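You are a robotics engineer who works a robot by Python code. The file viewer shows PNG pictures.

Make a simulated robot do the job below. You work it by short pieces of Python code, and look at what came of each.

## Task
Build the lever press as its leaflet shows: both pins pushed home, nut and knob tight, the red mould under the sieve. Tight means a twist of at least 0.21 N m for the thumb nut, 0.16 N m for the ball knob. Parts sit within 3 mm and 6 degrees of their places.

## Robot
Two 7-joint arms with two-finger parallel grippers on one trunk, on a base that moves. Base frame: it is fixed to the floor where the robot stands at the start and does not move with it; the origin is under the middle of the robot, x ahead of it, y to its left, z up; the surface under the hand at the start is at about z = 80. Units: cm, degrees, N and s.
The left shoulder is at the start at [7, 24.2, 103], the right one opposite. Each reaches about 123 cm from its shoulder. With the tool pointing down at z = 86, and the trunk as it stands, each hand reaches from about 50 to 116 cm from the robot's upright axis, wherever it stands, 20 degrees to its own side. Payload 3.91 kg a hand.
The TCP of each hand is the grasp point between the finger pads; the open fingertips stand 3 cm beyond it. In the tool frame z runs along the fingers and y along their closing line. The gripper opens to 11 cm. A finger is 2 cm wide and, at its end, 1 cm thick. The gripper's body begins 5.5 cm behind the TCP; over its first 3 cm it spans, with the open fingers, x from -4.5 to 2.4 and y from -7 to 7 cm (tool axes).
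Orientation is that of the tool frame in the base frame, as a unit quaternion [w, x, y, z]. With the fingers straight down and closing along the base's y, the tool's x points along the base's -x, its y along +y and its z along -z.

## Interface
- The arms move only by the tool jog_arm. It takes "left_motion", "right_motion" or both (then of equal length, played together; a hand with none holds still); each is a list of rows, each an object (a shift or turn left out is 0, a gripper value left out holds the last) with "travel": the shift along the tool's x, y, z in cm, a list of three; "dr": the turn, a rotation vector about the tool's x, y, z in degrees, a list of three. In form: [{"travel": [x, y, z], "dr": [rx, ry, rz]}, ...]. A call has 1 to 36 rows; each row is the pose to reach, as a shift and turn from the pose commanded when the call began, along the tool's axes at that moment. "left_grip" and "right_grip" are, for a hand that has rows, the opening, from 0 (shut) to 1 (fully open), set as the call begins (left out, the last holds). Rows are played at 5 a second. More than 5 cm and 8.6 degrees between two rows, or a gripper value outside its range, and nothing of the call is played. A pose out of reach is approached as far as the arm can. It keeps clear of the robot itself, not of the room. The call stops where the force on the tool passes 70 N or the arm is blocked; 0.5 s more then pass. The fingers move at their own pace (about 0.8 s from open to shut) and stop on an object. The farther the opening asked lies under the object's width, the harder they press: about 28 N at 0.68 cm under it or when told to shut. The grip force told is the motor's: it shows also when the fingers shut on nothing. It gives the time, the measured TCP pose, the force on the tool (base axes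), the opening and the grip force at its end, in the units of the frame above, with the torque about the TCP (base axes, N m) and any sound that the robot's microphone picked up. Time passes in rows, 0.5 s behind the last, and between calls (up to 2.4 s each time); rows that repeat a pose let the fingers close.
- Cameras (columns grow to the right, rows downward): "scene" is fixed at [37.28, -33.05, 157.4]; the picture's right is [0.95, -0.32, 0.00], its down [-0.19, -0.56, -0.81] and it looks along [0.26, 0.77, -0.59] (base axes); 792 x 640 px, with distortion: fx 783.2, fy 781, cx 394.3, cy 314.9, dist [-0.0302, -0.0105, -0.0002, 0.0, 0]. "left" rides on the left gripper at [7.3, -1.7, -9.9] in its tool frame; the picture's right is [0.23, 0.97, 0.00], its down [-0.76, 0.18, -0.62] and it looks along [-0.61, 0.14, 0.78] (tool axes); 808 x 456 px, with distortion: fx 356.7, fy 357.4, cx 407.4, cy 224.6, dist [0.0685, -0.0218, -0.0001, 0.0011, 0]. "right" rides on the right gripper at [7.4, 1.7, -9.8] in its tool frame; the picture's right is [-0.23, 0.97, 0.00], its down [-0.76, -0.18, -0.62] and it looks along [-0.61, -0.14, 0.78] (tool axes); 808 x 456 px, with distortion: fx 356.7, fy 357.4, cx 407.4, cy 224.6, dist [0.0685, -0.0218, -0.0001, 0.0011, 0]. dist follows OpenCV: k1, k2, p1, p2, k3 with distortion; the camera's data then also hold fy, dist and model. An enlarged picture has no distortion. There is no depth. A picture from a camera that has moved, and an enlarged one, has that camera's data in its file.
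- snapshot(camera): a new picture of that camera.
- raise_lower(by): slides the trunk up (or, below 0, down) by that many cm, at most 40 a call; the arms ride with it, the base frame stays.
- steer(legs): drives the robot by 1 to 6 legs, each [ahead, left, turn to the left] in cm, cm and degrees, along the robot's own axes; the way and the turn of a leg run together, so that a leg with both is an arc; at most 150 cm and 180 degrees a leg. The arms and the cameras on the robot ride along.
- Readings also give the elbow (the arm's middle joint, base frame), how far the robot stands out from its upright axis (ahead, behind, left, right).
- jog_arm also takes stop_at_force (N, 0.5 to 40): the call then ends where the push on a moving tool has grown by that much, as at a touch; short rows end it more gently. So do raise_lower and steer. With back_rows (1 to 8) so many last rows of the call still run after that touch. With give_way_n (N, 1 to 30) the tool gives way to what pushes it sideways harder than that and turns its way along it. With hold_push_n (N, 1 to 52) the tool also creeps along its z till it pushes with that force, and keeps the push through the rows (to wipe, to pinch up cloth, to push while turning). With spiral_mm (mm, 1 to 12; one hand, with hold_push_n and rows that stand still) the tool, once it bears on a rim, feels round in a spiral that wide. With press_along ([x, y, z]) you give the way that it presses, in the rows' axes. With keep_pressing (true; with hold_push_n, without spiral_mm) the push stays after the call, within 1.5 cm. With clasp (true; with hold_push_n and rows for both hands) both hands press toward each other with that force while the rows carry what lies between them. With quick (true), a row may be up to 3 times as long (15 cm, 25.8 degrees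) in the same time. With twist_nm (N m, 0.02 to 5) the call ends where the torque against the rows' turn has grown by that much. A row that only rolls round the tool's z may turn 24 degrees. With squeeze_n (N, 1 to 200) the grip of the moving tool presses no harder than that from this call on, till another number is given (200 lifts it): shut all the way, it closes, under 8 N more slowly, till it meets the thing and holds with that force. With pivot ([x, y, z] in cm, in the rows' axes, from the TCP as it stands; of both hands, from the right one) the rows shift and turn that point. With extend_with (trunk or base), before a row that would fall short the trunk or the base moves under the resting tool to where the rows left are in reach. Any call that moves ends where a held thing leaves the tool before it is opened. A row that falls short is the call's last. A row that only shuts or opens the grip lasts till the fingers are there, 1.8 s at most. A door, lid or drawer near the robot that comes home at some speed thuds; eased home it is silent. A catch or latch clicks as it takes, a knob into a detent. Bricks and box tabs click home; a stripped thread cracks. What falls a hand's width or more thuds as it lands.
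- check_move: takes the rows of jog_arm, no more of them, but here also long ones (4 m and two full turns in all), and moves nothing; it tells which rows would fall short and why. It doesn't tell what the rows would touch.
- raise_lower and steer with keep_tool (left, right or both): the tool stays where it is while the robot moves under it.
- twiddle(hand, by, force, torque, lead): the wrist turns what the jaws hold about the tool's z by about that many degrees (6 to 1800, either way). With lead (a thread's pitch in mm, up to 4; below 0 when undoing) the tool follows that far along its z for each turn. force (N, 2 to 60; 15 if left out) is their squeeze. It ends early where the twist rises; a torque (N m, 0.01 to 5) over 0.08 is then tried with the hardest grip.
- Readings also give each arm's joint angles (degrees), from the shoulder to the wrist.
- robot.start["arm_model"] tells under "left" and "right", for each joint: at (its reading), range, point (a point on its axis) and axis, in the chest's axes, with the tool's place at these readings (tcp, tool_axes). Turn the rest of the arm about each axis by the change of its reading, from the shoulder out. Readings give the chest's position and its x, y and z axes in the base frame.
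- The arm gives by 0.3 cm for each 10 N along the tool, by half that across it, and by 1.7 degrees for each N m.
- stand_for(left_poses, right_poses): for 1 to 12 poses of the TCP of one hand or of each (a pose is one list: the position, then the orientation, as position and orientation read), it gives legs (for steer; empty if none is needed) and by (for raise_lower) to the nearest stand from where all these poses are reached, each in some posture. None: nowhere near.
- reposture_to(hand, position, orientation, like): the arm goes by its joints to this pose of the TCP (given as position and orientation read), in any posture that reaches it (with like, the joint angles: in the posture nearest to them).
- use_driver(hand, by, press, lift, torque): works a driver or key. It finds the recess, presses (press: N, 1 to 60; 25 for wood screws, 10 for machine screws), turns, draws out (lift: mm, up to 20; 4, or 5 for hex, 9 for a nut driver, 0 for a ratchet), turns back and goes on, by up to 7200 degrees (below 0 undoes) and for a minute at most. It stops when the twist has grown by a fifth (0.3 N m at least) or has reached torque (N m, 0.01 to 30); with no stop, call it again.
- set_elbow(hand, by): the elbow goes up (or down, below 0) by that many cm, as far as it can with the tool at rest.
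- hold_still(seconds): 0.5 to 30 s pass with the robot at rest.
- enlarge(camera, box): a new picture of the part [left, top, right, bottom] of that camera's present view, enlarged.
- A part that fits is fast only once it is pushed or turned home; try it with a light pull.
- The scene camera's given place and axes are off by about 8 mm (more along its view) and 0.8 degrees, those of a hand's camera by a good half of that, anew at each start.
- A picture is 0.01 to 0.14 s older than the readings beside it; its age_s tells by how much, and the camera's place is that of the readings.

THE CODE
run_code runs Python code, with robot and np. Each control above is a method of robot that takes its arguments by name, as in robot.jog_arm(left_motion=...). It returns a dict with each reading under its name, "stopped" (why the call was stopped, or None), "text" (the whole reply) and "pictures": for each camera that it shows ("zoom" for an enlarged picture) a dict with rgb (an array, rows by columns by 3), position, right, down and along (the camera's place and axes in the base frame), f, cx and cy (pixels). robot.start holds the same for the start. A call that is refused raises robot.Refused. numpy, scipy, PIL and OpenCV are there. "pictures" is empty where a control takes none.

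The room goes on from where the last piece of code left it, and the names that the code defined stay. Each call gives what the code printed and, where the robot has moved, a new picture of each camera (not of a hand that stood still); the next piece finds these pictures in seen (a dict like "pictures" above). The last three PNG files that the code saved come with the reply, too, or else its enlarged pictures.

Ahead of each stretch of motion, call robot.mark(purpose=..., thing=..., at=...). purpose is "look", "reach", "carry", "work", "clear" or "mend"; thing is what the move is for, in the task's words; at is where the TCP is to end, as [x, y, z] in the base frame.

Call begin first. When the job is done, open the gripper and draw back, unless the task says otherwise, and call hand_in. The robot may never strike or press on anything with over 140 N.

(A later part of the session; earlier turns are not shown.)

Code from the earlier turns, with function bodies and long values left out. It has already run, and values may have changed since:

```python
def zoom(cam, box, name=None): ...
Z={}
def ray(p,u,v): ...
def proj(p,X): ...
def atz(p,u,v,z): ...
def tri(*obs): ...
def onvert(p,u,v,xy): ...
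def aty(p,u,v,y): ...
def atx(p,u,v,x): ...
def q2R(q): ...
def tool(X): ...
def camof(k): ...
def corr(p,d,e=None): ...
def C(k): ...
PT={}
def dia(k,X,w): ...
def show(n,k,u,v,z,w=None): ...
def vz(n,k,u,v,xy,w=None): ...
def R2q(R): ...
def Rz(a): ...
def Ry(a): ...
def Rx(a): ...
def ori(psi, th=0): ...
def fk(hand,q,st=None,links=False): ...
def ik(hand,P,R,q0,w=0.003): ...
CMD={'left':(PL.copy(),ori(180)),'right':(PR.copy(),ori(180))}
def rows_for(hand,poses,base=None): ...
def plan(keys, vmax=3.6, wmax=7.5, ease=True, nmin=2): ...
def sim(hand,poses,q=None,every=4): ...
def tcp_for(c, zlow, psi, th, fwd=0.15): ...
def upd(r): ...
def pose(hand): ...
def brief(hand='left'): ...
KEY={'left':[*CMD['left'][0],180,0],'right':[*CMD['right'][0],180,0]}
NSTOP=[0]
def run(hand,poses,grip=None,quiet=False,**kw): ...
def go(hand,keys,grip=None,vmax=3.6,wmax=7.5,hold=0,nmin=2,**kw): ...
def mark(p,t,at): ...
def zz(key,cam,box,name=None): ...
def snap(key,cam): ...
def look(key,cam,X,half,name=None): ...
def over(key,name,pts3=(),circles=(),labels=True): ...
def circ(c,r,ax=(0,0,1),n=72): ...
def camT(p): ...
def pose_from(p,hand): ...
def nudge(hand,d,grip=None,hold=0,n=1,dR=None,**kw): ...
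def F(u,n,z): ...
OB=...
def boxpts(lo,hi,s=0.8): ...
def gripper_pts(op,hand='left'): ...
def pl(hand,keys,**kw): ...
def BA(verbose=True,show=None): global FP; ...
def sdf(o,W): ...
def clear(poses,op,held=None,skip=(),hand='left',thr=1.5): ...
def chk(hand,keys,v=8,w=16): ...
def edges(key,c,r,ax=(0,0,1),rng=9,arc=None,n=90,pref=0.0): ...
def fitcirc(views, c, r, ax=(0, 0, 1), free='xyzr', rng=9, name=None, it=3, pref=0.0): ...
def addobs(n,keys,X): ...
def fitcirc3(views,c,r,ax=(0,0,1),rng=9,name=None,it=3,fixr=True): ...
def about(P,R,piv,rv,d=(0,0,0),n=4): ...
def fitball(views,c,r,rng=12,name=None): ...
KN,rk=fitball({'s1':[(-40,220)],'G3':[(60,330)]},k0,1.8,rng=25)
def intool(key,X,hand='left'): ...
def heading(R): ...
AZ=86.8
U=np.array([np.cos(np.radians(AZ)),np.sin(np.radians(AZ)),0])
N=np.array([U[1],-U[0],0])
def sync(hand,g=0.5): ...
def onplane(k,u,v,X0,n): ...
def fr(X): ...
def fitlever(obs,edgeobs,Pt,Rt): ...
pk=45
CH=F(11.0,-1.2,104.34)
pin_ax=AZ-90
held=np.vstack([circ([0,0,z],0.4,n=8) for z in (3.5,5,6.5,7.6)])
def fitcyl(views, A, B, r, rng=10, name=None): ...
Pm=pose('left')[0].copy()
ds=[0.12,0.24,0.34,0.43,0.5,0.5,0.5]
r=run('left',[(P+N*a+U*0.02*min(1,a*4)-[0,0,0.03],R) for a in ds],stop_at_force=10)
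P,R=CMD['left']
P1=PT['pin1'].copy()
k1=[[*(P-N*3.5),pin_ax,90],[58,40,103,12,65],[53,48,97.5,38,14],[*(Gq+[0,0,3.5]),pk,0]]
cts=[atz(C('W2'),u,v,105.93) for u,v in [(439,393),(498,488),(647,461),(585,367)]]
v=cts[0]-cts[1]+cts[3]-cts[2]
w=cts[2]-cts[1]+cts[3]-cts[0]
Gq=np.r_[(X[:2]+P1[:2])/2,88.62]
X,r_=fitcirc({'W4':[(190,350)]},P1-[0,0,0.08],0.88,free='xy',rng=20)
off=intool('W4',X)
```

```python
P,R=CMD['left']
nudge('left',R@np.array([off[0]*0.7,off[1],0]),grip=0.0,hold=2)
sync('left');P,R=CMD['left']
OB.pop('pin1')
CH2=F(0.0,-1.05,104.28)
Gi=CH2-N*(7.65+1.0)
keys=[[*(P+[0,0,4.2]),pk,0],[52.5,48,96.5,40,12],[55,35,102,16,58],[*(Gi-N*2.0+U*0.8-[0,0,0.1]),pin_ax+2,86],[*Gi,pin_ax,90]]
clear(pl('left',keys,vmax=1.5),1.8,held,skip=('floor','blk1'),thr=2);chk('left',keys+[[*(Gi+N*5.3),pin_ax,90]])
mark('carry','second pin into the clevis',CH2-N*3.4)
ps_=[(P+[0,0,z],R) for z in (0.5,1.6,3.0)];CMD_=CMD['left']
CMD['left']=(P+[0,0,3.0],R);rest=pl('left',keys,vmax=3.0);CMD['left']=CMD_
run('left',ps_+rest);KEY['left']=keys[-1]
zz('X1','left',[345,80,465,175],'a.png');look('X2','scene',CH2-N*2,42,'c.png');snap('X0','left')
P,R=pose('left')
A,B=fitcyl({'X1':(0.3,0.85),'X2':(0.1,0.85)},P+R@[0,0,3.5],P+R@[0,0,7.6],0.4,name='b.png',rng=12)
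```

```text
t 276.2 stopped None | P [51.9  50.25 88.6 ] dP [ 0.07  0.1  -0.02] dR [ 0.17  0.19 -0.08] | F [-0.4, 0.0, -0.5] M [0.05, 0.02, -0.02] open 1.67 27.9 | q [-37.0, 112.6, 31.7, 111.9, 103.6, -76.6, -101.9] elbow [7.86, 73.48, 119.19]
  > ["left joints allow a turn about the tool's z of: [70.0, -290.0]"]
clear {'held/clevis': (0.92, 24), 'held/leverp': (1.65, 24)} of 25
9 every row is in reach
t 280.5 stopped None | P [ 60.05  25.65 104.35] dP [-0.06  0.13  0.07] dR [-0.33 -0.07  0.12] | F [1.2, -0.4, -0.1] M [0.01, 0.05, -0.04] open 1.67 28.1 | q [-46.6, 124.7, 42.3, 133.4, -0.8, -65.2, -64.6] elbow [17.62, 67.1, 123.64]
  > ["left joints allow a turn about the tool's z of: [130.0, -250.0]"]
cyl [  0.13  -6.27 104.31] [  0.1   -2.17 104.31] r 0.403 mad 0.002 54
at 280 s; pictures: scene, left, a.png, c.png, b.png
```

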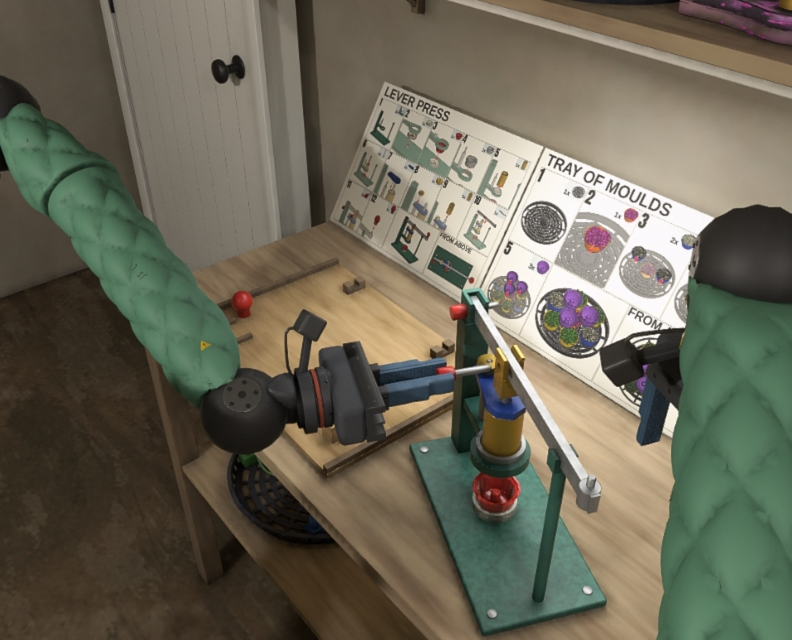

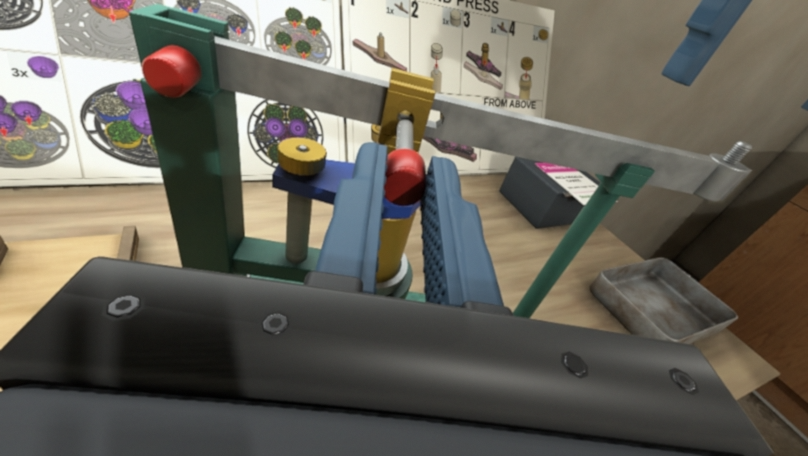

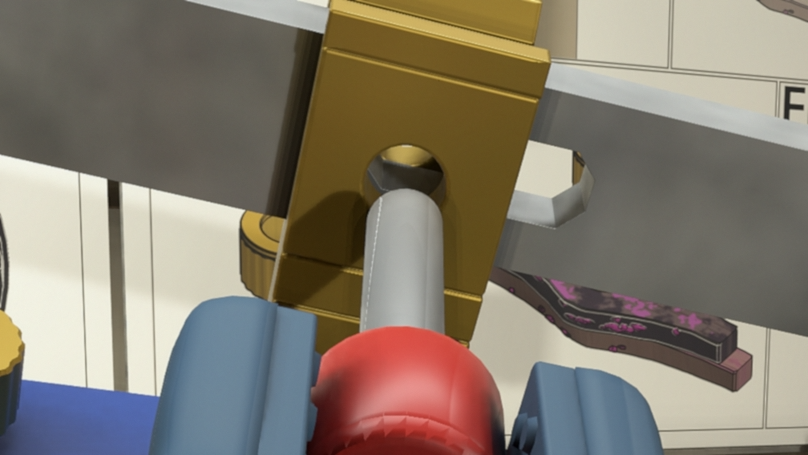

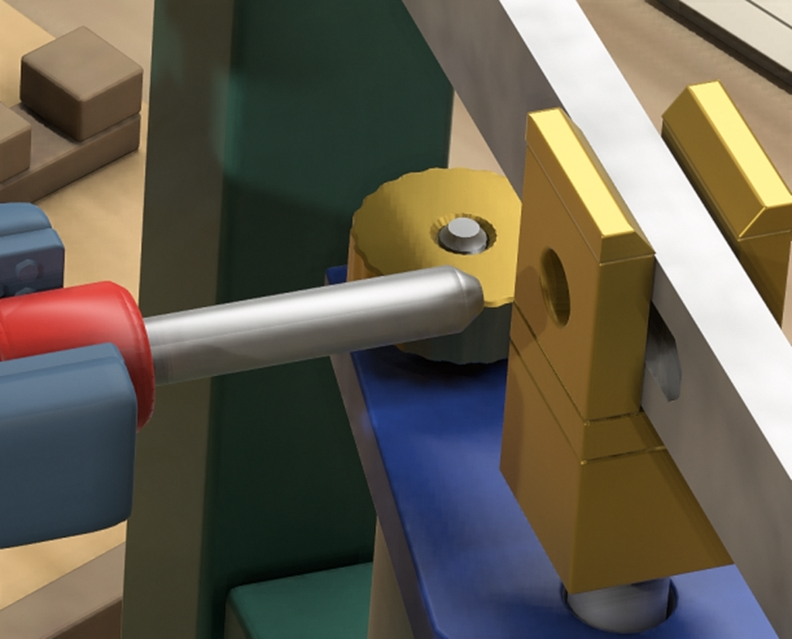

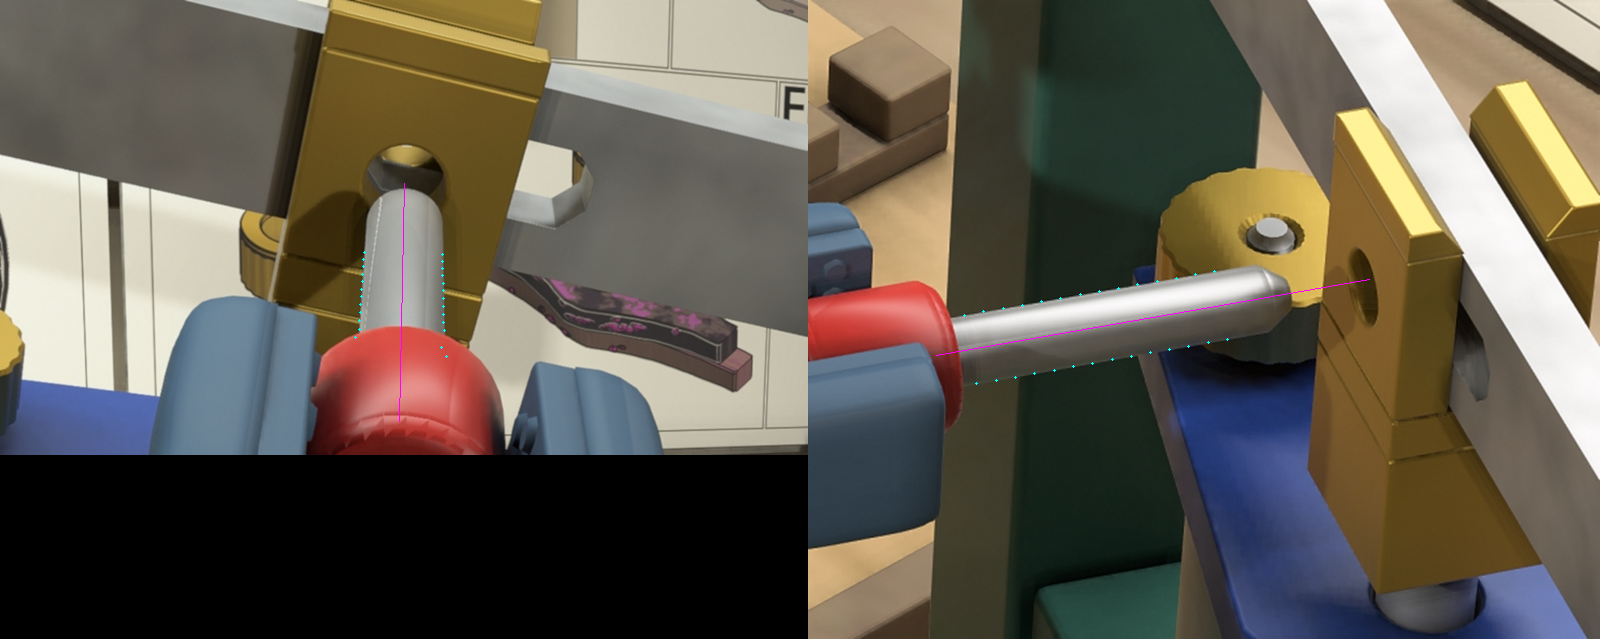

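```python
Xh,rh=fitcirc({'X1':[(0,180)],'X2':None},CH2,0.46,ax=N,free='xyz',rng=8,name='c.png');print(fr(Xh))
d=(B-A)/np.linalg.norm(B-A);Bt=B+d*np.dot(Xh-B,N);print('dir',np.degrees([np.dot(d,U),d[2]]),'tip-hole',fr(Bt)-fr(Xh))
print('tip',fr(onplane('X2',484,294,B,U)))
```

```text
circle [68.765, 25.08, 104.25, 0.46] mad 0.009 103
[  0.04  -1.04 104.25]
dir [-0.37  0.03] tip-hole [ 0.05 -0.    0.06]
tip [  0.1   -1.9  104.29]
at 280 s; pictures: c.png
```

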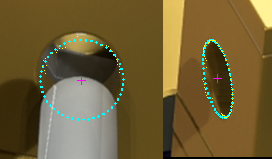

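```python
mark('work','second pin',CH2-N*3.3)
P,R=CMD['left'];P0=pose('left')[0].copy()
ds=[0.35,0.7,1.0,1.3,1.65,2.0,2.4,2.8,3.2,3.65,4.1,4.5,4.8,5.05,5.25,5.42,5.56,5.56]
r=run('left',[(P+N*a-U*0.02+[0,0,-0.04],R) for a in ds],stop_at_force=12)
print('went',np.dot(pose('left')[0]-P0,N))
zz('X4','left',[310,90,500,230],'a.png');look('X5','scene',CH2+N*0.8,36,'b.png')
```

```text
t 284.2 stopped None | P [ 65.31  25.24 104.28] dP [-0.35  0.05  0.04] dR [-0.24  0.01  0.04] | F [-8.3, 1.7, -1.5] M [-0.04, 0.02, -0.01] open 1.67 28.1 | q [-49.1, 128.3, 43.4, 126.6, -0.9, -61.9, -62.7] elbow [20.9, 65.06, 124.29]
  > ["left joints allow a turn about the tool's z of: [130.0, -250.0]"]
went 5.274685236644423
at 284 s; pictures: scene, left, a.png, b.png
```

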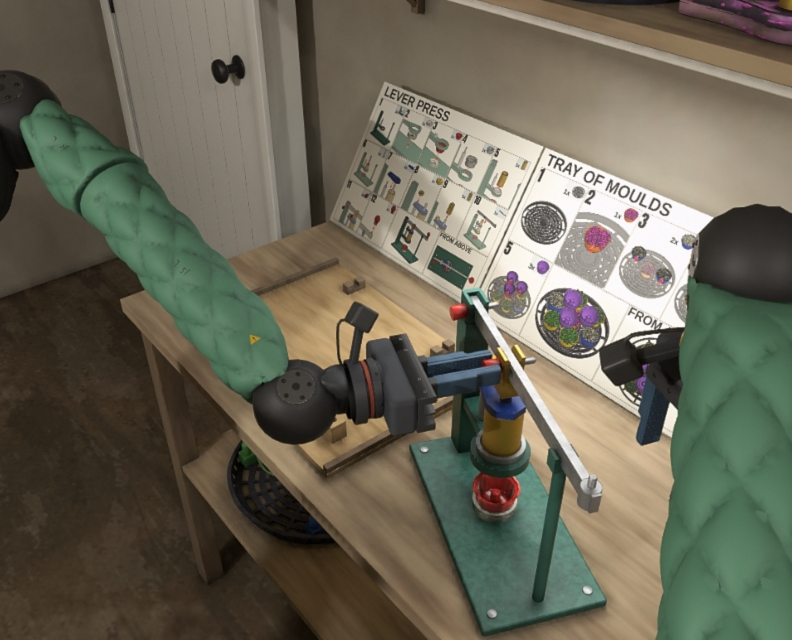

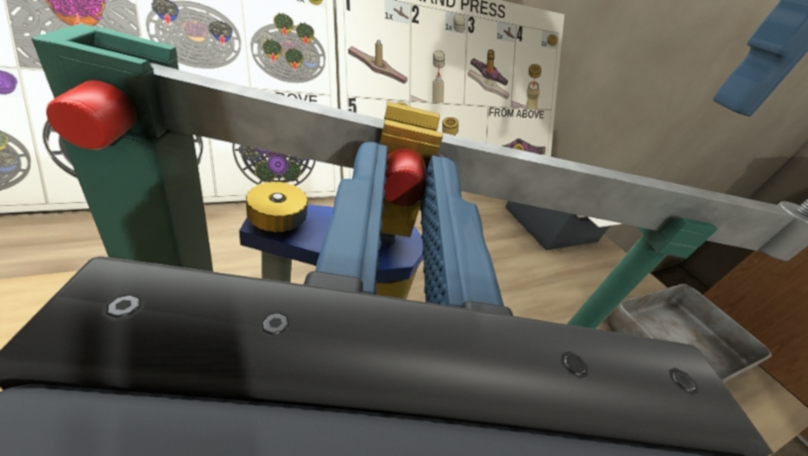

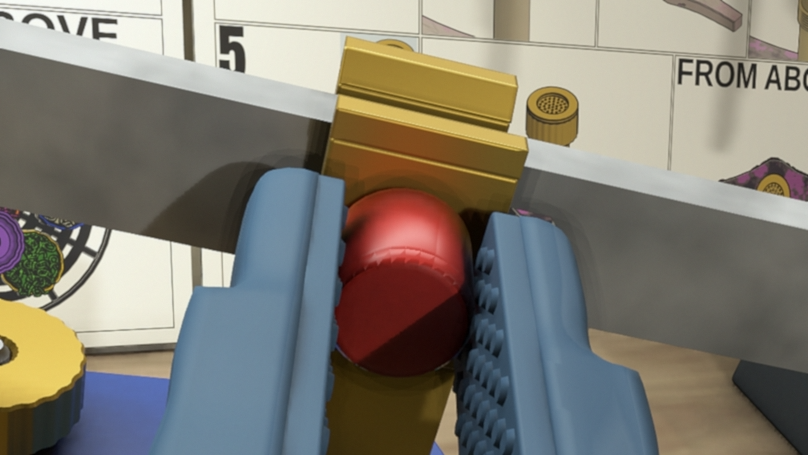

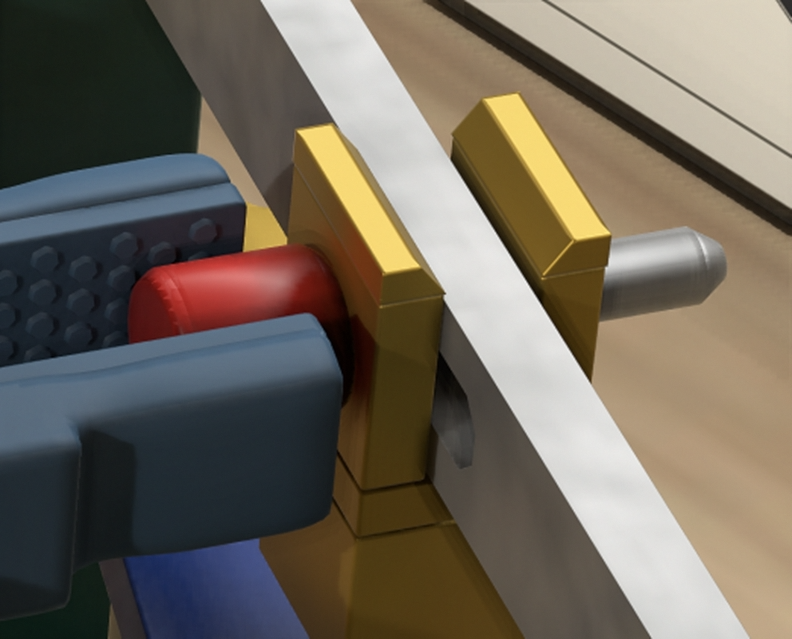

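```python
P,R=CMD['left']
OB['pinB']=('b',F(0.05,-1.8,0),AZ,0.9,0.85,103.35,105.15)
pkn=120;Gk=KN+[0,0,1.7]
sync('right');Pr,Rr=CMD['right'];Gr=np.array([70,-20,112.])
print(robot.check_move(right_motion=rows_for('right',[(Gr,ori(180))]))['text'])
mark('clear','second pin',P-N*4)
run('left',[(P-N*0.2,R)]*2,grip=0.27,quiet=True)
sync('left');P,R=CMD['left']
k1=[[*(P-N*3.5),pin_ax,90],[57,33,104,15,65],[50.5,58,100,75,22],[*(Gk+[0.3,-1.5,8]),pkn-4,2],[*(Gk+[0,0,4.5]),pkn,0]]
clear(pl('left',k1+[[*Gk,pkn,0]],vmax=1.5),3.0,skip=('floor','knob'),thr=2);chk('left',k1)
lp=pl('left',k1,vmax=3.4);n=len(lp)
sm=lambda t:t*t*(3-2*t)
rp=[(Pr+(Gr-Pr)*sm(min(1,(i+1)/14)),ori(180)) for i in range(n)]
mark('reach','ball knob',Gk)
r=upd(robot.jog_arm(left_motion=rows_for('left',lp),right_motion=rows_for('right',rp)));NSTOP[0]+=1
CMD['left']=lp[-1];CMD['right']=rp[-1];KEY['left']=k1[-1];KEY['right']=[*Gr,180,0];brief('left');brief('right');print([l for l in r['text'].split('\n') if 'heard' in l])
look('Y1','left',KN-[0,0,0.5],100);look('Y2','scene',F(5.5,0,104),58,'b.png');look('Y3','scene',F(-16,0,104),45,'c.png')
X,r_=fitball({'Y1':[(150,390)],'O4':[(-40,220)]},KN,1.79,rng=16);over('Y1','a.png',[KN,X])
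```

```text
every row is in reach
  > ["left joints allow a turn about the tool's z of: [130.0, -250.0]"]
clear {'finger/clevis': (1.11, 0), 'finger/leverp': (1.81, 0), 'finger/pinB': (0.53, 0), 'finger/strip1': (0.88, 45)} of 46
12 every row is in reach
t 290.9 stopped None | P [46.87 77.59 89.84] dP [ 0.01  0.05 -0.16] dR [-0.21 -0.14 -0.1 ] | F [0.1, 0.0, 0.1] M [-0.01, -0.01, -0.02] open 2.95 0.1 | q [-21.7, 91.3, 27.7, 94.8, 91.7, -95.2, -54.7] elbow [-4.01, 78.17, 104.38]
t 290.9 stopped None | P [ 69.83 -20.05 112.27] dP [-0.17 -0.05  0.27] dR [0.   0.11 0.  ] | F [0.3, 0.1, -0.5] M [0.02, -0.01, -0.02] open 11.02 0.2 | q [109.3, 37.4, -87.8, 84.1, -76.0, 104.9, -131.1] elbow [34.7, -54.26, 117.83]
[]
ball [46.88 77.72 83.73  1.78] mad 0.006 123
at 291 s; pictures: scene, right, left, b.png, c.png, a.png
```

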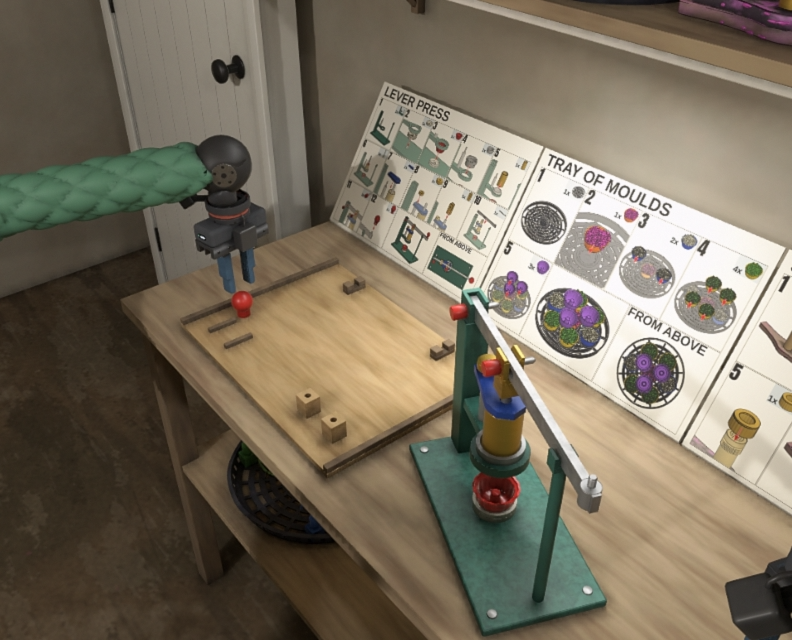

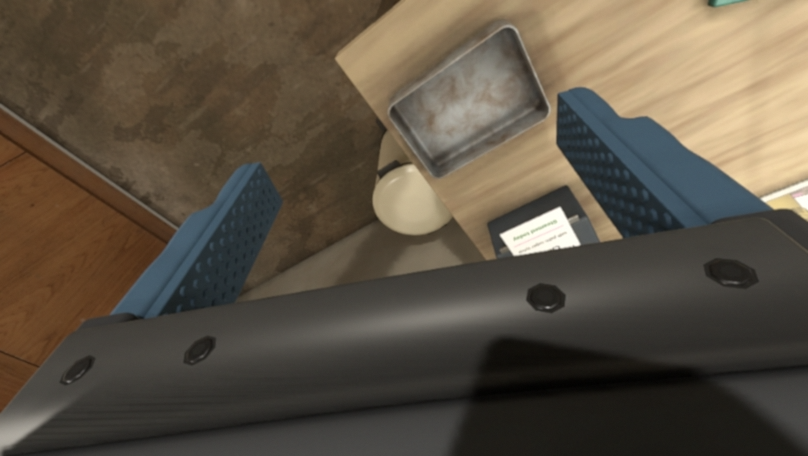

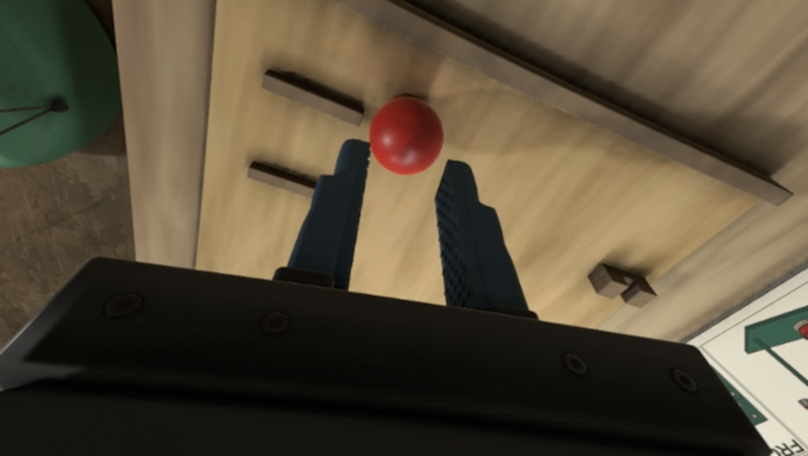

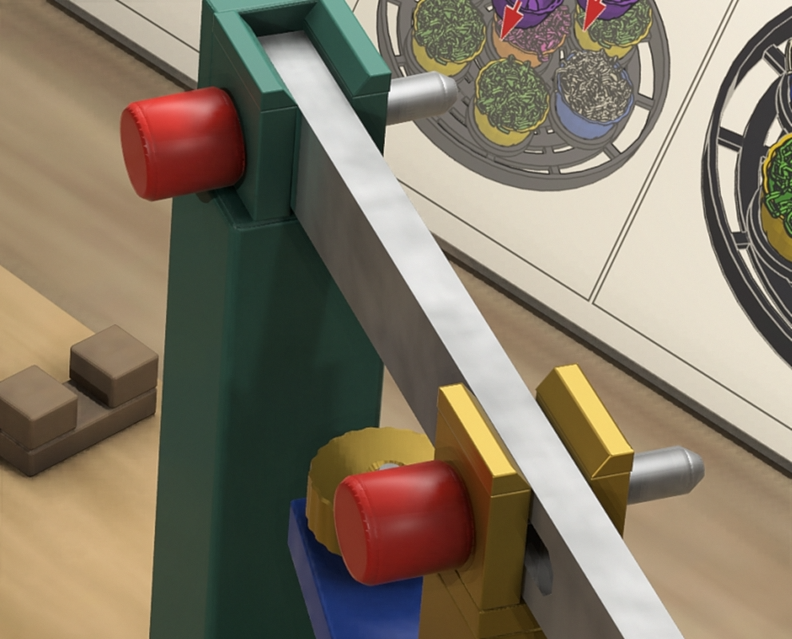

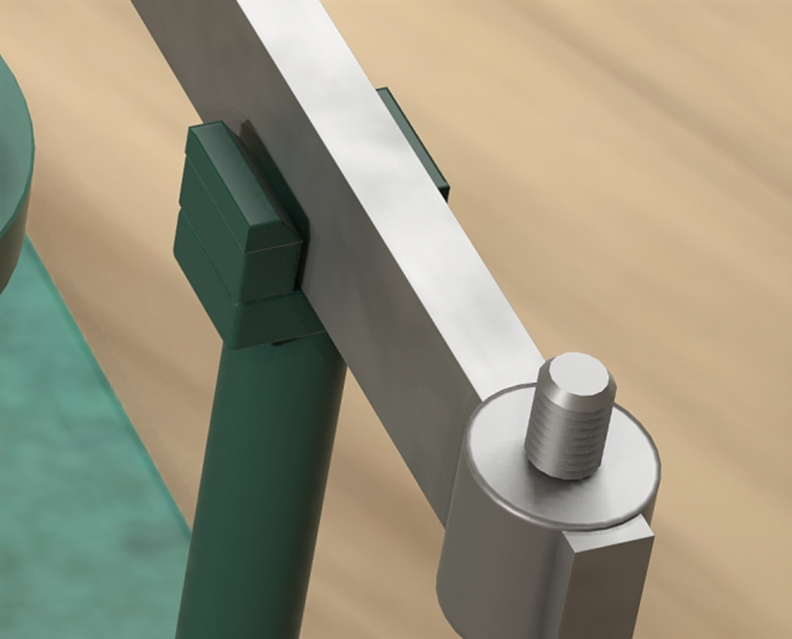

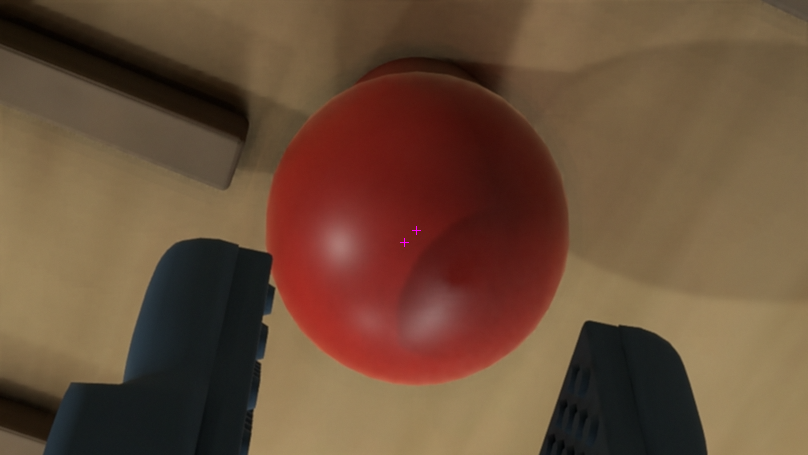

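```python
KN=X.copy()
sync('left');P,R=CMD['left'];Gk=KN+[0,0,1.7]-np.array([0,0.04,0]);d=Gk-P;R1=ori(pkn,0)
run('left',[(P+d*[a,a,b],R1) for a,b in ((0.5,0.04),(0.9,0.12),(1,0.25),(1,0.48),(1,0.74),(1,0.93),(1,1))],grip=0.43)
look('Y4','left',KN-[0,0,0.5],110);look('Y5','scene',KN,35,'b.png')
X,r_=fitball({'Y4':[(30,150),(215,325)],'O4':[(-40,220)]},KN,1.79,rng=18);over('Y4','a.png',[KN,X]);off=intool('Y4',X);print(off)
```

```text
t 293.4 stopped None | P [46.79 77.67 85.5 ] dP [-0.09 -0.01  0.07] dR [-0.31 -0.08 -0.1 ] | F [-0.4, -0.1, -0.6] M [0.03, -0.02, -0.01] open 4.75 0.1 | q [-23.3, 90.6, 25.4, 95.0, 90.7, -91.3, -54.8] elbow [-4.15, 78.43, 103.65]
  > ["left joints allow a turn about the tool's z of: [110.0, -220.0]"]
ball [46.87 77.59 83.81  1.78] mad 0.005 122
[-0.06  0.04  1.7 ]
at 293 s; pictures: scene, left, b.png, a.png
```

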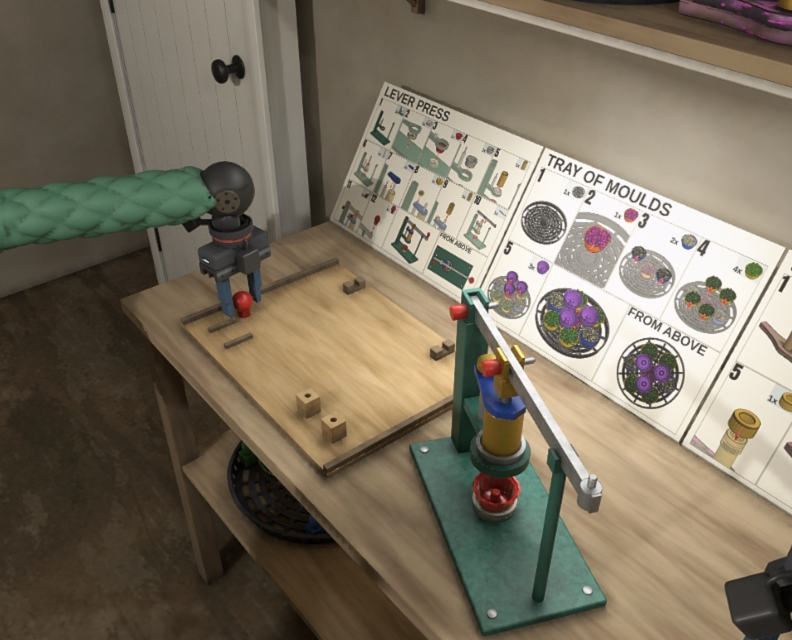

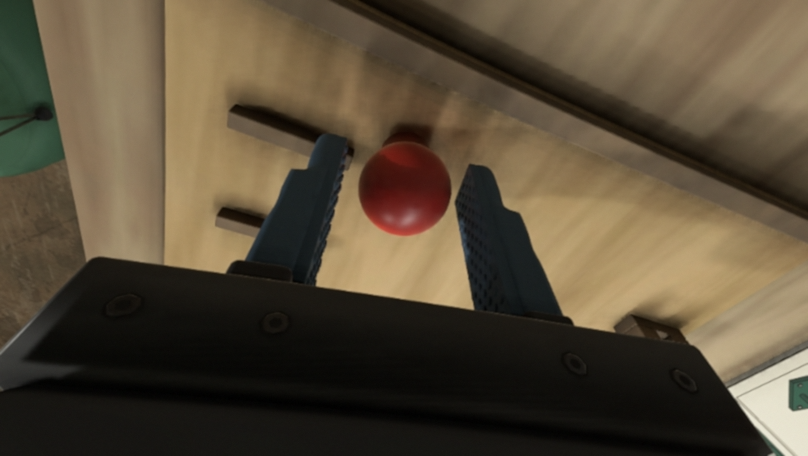

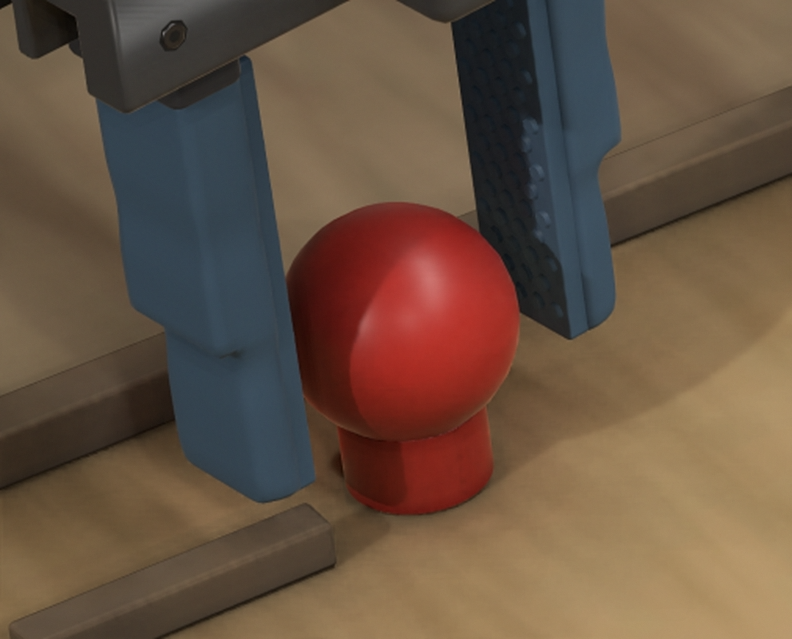

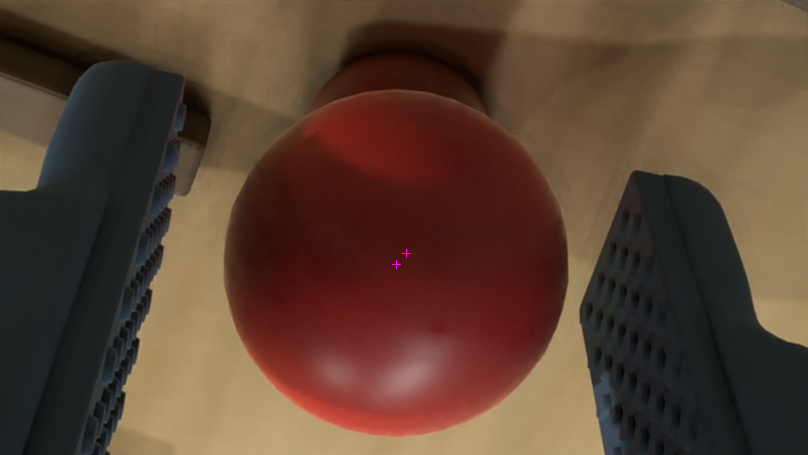

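```python
P,R=CMD['left']
nudge('left',R@np.array([off[0]*0.6,off[1],0]),grip=0.0,hold=2)
look('Y6','scene',KN,35,'c.png')
sync('left');P,R=CMD['left']
HK=np.array([0,0,4.5]);held=np.vstack([circ([0,0,1.7],1.8,n=16),circ([0,0,4.5],1.15,n=16)])
OB.pop('knob')
KS=atz(C('Y3'),579,373,106.63);print(fr(KS))
pz=132;Gp=KS+[0,0,1.0]-ori(pz,0)@HK;print(Gp)
keys=[[*(P+[0,0,5]),pkn,0],[49,68,98,122,0],[56,38,111,127,0],[63.5,12,114,pz,0],[*(Gp+[-1.0,1.0,0.9]),pz,0],[*Gp,pz,0]]
clear(pl('left',keys,vmax=1.5),3.6,held,skip=('floor',),thr=3);chk('left',keys+[[*(Gp-[0,0,2.3]),pz,0]])
mark('carry','ball knob onto the lever',Gp-[0,0,1.8])
go('left',keys,vmax=3.6)
P,R=pose('left');X=P+R@HK
zz('Z1','left',[300,50,510,260],'a.png');look('Z2','scene',KS+[0,0,1.5],48,'b.png');snap('Z0','left')
```

```text
t 294.9 stopped None | P [46.88 77.69 85.4 ] dP [-0.06  0.02 -0.03] dR [-0.21 -0.14 -0.  ] | F [-0.3, 0.0, 1.4] M [-0.03, 0.0, -0.02] open 3.38 27.5 | q [-23.4, 90.9, 25.2, 94.9, 90.9, -91.2, -54.7] elbow [-4.02, 78.12, 103.7]
  > ["left joints allow a turn about the tool's z of: [110.0, -220.0]"]
[-19.41   0.08 106.63]
[ 68.8    5.59 112.13]
clear {'finger/strip1': (1.68, 0), 'finger/rim': (2.55, 0), 'held/strip1': (1.09, 0), 'held/rim': (2.44, 0), 'held/boss': (0.93, 59), 'finger/boss': (2.53, 59), 'held/leverp': (2.23, 59)} of 60
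13 left hand would fall short: row 12, 13 (row 12: joint 1, 2 at its end (1 is at the shoulder); short by 7.3 cm and 0.0 degrees; another posture of the arm reaches the last pose; with extend_with the robot looks for a place from which the rows are in reach)
t 301.3 stopped None | P [ 64.    11.58 113.85] dP [-4.8   5.99  1.72] dR [0.2  0.16 0.2 ] | F [-0.5, 0.3, -0.2] M [0.03, 0.0, 0.01] open 3.38 27.6 | q [-65.6, 146.0, 88.6, 91.1, 110.3, -101.6, 11.1] elbow [34.57, 51.55, 122.33]
  > ['left hand out of reach, approached as far as the arm can: row 24 (row 24: joint 1, 2 at its end (1 is at the shoulder); short by 3.1 cm and 0.0 degrees)', "left joints allow a turn about the tool's z of: [180.0, -160.0]"]
at 301 s; pictures: scene, left, c.png, a.png, b.png
```

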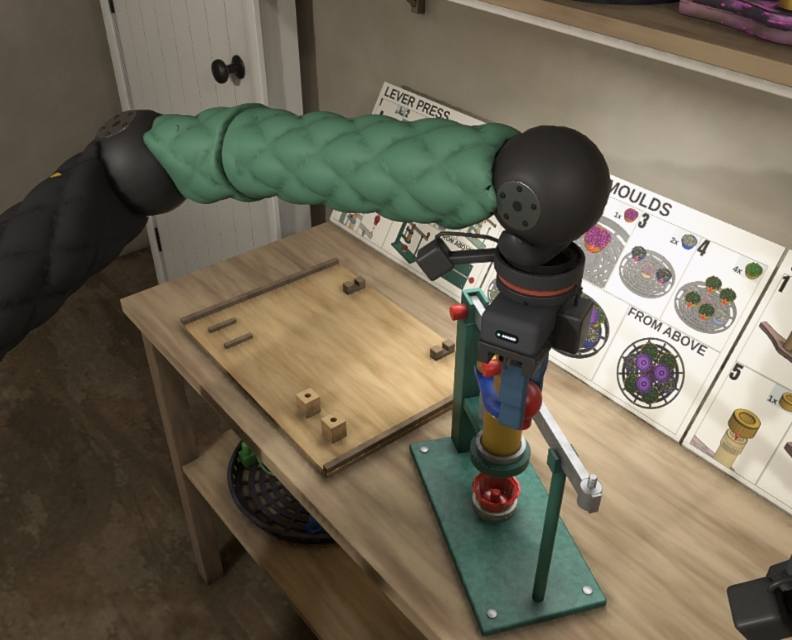

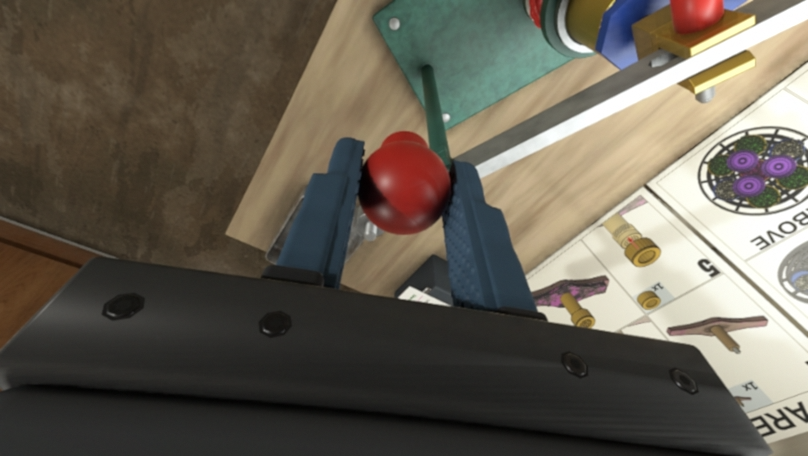

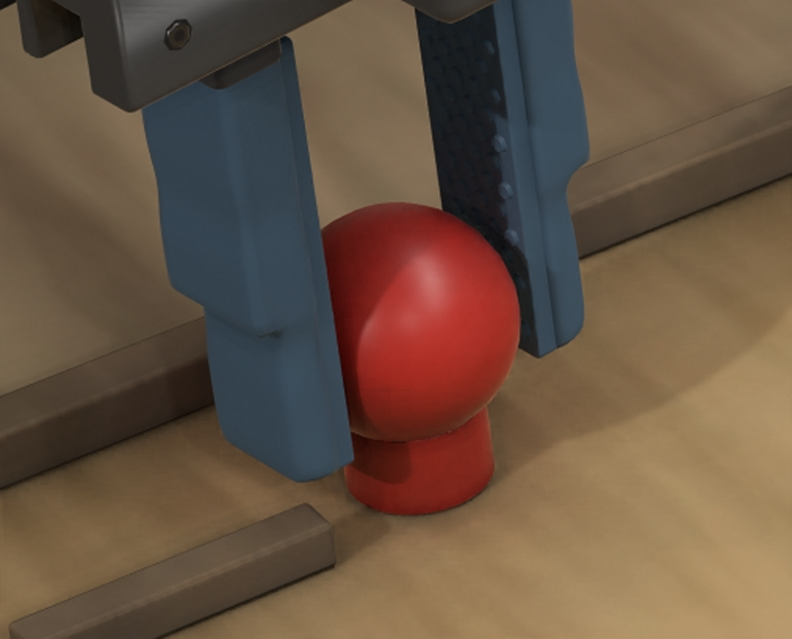

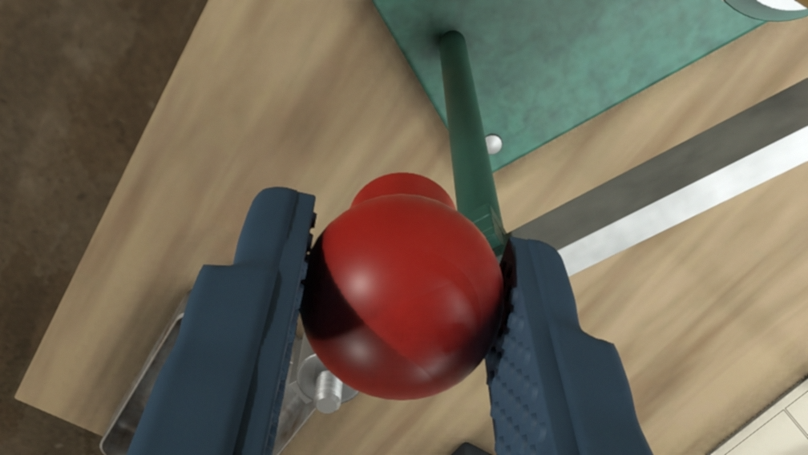

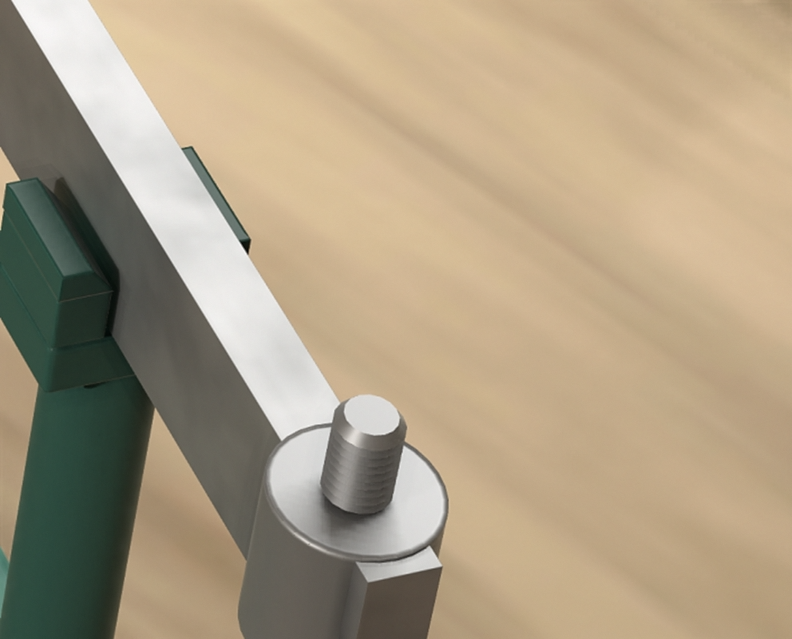

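```python
print(robot.stand_for(left_poses=[[*map(float,Gp),*R2q(ori(pz,0))],[*map(float,Gp-[0,0,2.3]),*R2q(ori(pz-100,0))]])['text'])
Z['rr']=dict(robot.snapshot(camera='right')['pictures']['right']);Z['rr']['cam']='right'
print([atz(C('rr'),u,v,0).round(0) for u,v in [(0,110),(165,250)]])
mark('mend','ball knob',pose('left')[0])
r=upd(robot.steer(legs=[[0,0,-14]],keep_tool='both'));NSTOP[0]+=1;print(r['text'])
```

```text
legs: []
by: 0.0
[array([  79., -163.,   -0.]), array([ 148., -153.,    0.])]
time_s: 304.0
left_position: [64.07, 11.89, 113.89]
left_orientation: [0.001, 0.406, 0.914, 0.0]
left_ft_force: [-0.3, 0.3, -1.0]
left_moment: [-0.02, -0.01, -0.02]
left_opening: 3.38
left_finger_force: 27.7
left_joint angles: [-63.0, 127.8, 87.5, 100.0, 109.4, -105.1, 16.1]
left_elbow: [38.66, 53.62, 119.22]
right_position: [69.94, -19.9, 112.21]
right_orientation: [-0.002, 0.0, 1.0, -0.001]
right_ft_force: [-0.6, -0.1, -0.4]
right_moment: [0.0, -0.01, 0.06]
right_opening: 11.02
right_finger_force: 0.1
right_joint angles: [108.1, 18.5, -86.5, 73.7, -76.3, 103.3, -136.7]
right_elbow: [31.15, -50.24, 119.3]
trunk travel left (down, up): [-47.6, 46.4]
robot x, y, heading: [-14.97, 0.01, -13.6]
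stands out: [93.4, 27.0, 73.5, 46.2]
chest position: [-13.82, 0.07, 102.96]
chest axes: [[0.9706, -0.2403, -0.0106], [0.2403, 0.9707, -0.0024], [0.0109, -0.0002, 0.9999]]
at 304 s; pictures: scene, right, left
```

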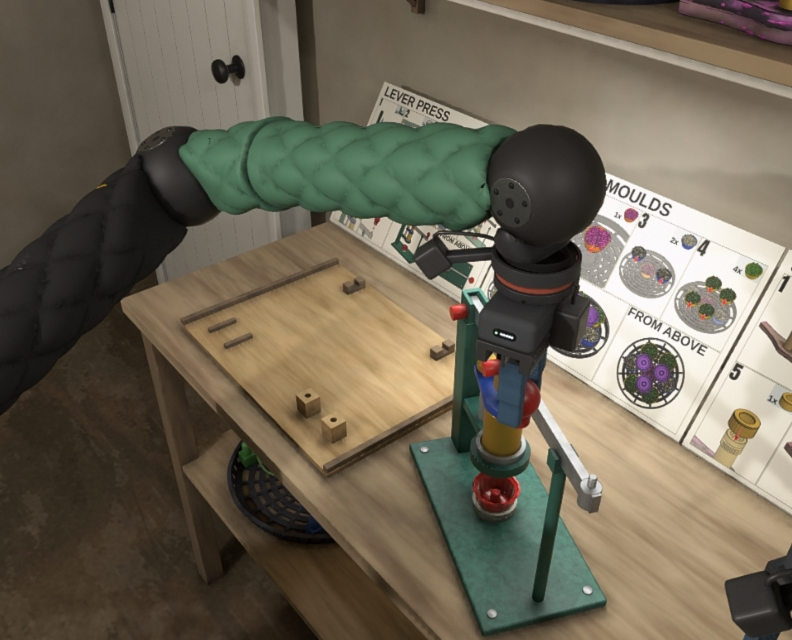

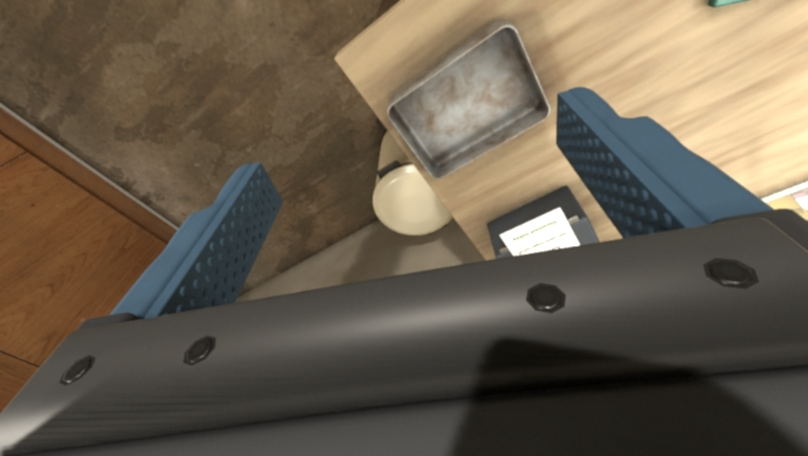

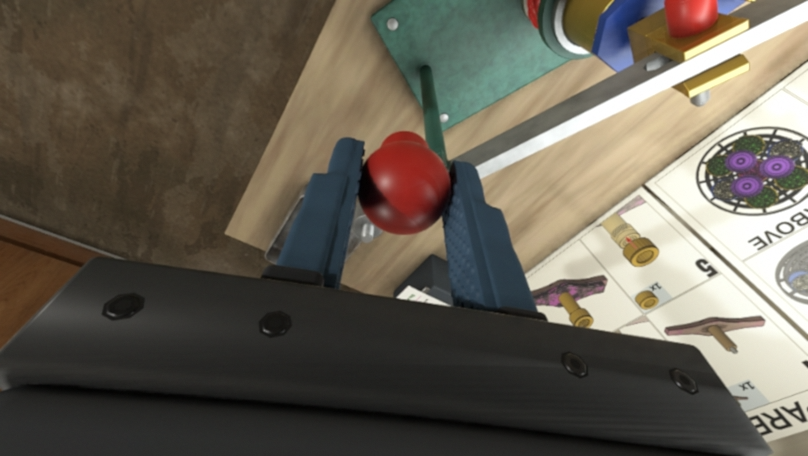

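```python
CMD['left']=(pose('left')[0],ori(pz,0));sync('left');CMD['right']=(pose('right')[0],ori(180))
zz('Z3','left',[320,180,440,260],'a.png')
KS2=tri((C('Z1'),328,405),(C('Y3'),579,373));print(KS2,fr(KS2[0]),fr(KS))
keys=[[*(Gp+[-1.0,1.2,0.9]),pz,0],[*Gp,pz,0]]
chk('left',keys+[[*(Gp-[0,0,2.3]),pz,0],[*(Gp-[0,0,2.3]),pz-140,0]],4,8)
sim('left',pl('left',keys+[[*(Gp-[0,0,2.3]),pz,0]]),every=2);
```

```text
(array([ 68.7 ,   5.54, 106.66]), [0.06, 0.06]) [-19.47  -0.01 106.66] [-19.41   0.08 106.63]
22 every row is in reach
0 [ 65.  10. 114.] [ -64.  130.   87.   97.  109. -104.   15.] elbow [ 40.  51. 119.] err 0.0
2 [ 69.   6. 111.] [ -65.  135.   84.   92.  108. -101.   14.] elbow [ 43.  47. 120.] err 0.0
3 [ 69.   6. 110.] [-65. 135.  82.  93. 108. -99.  14.] elbow [ 43.  47. 120.] err 0.0
at 304 s; pictures: scene, a.png
```

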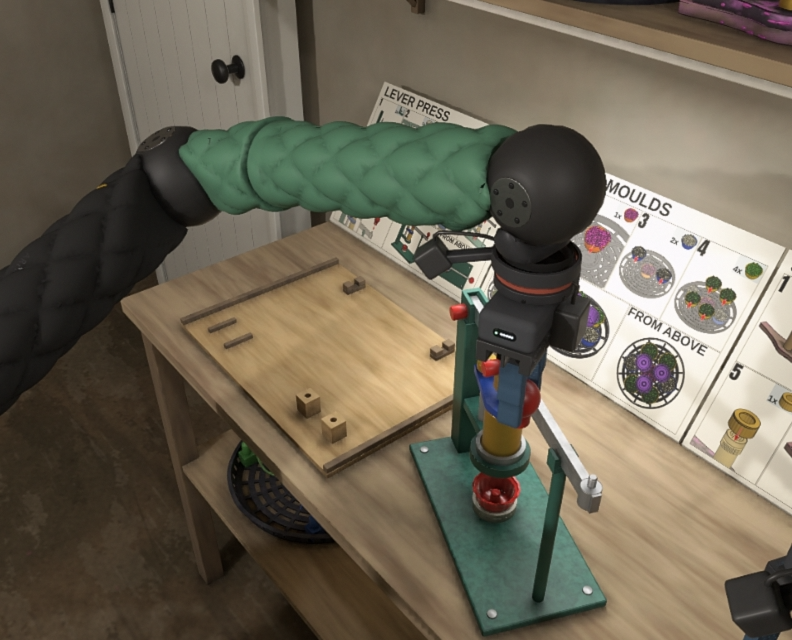

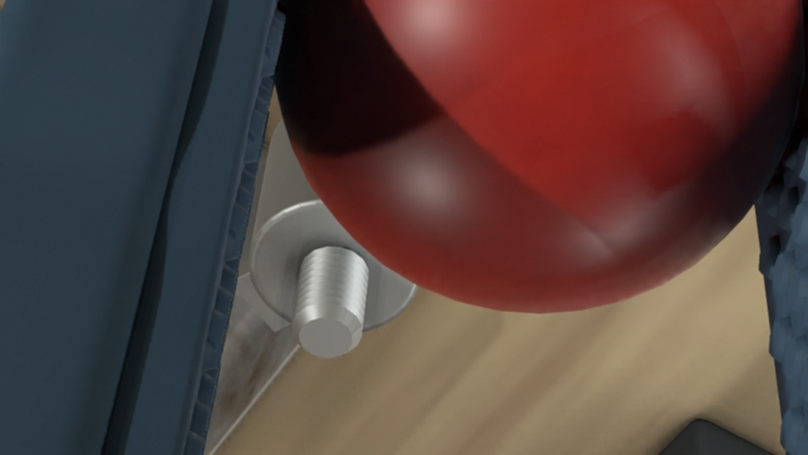

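```python
KS3=tri((C('Z3'),325,338),(C('Y3'),579,373));print(KS3)
KS=(KS+KS2[0]+KS3[0])/3;print(KS)
Gp=KS+[0,0,1.1]-ori(pz,0)@HK
mark('carry','ball knob onto the lever',Gp-[0,0,1.8])
go('left',[[*(Gp+[-1.0,1.2,0.9]),pz,0],[*Gp,pz,0]],vmax=2.4)
P,R=pose('left');X=P+R@HK
zz('Z4','left',[320,70,490,240]);look('Z5','scene',KS+[0,0,1.3],48)
cs=[(X,1.15),(KS,0.3),(KS-[0,0,1.25],0.95)]
over('Z4','a.png',[],cs);over('Z5','b.png',[],cs)
```

```text
(array([ 68.72,   5.54, 106.68]), [0.03, 0.03])
[ 68.74   5.56 106.66]
t 305.9 stopped None | P [ 68.79   5.3  112.31] dP [ 0.05 -0.26  0.05] dR [-0.1   0.05  0.2 ] | F [0.3, -0.4, 0.1] M [0.01, -0.03, -0.04] open 3.38 28.1 | q [-54.6, 137.1, 70.8, 92.5, 114.9, -94.5, 12.3] elbow [39.83, 46.54, 126.38]
  > ["left joints allow a turn about the tool's z of: [180.0, -170.0]"]
at 306 s; pictures: scene, left, a.png, b.png
```

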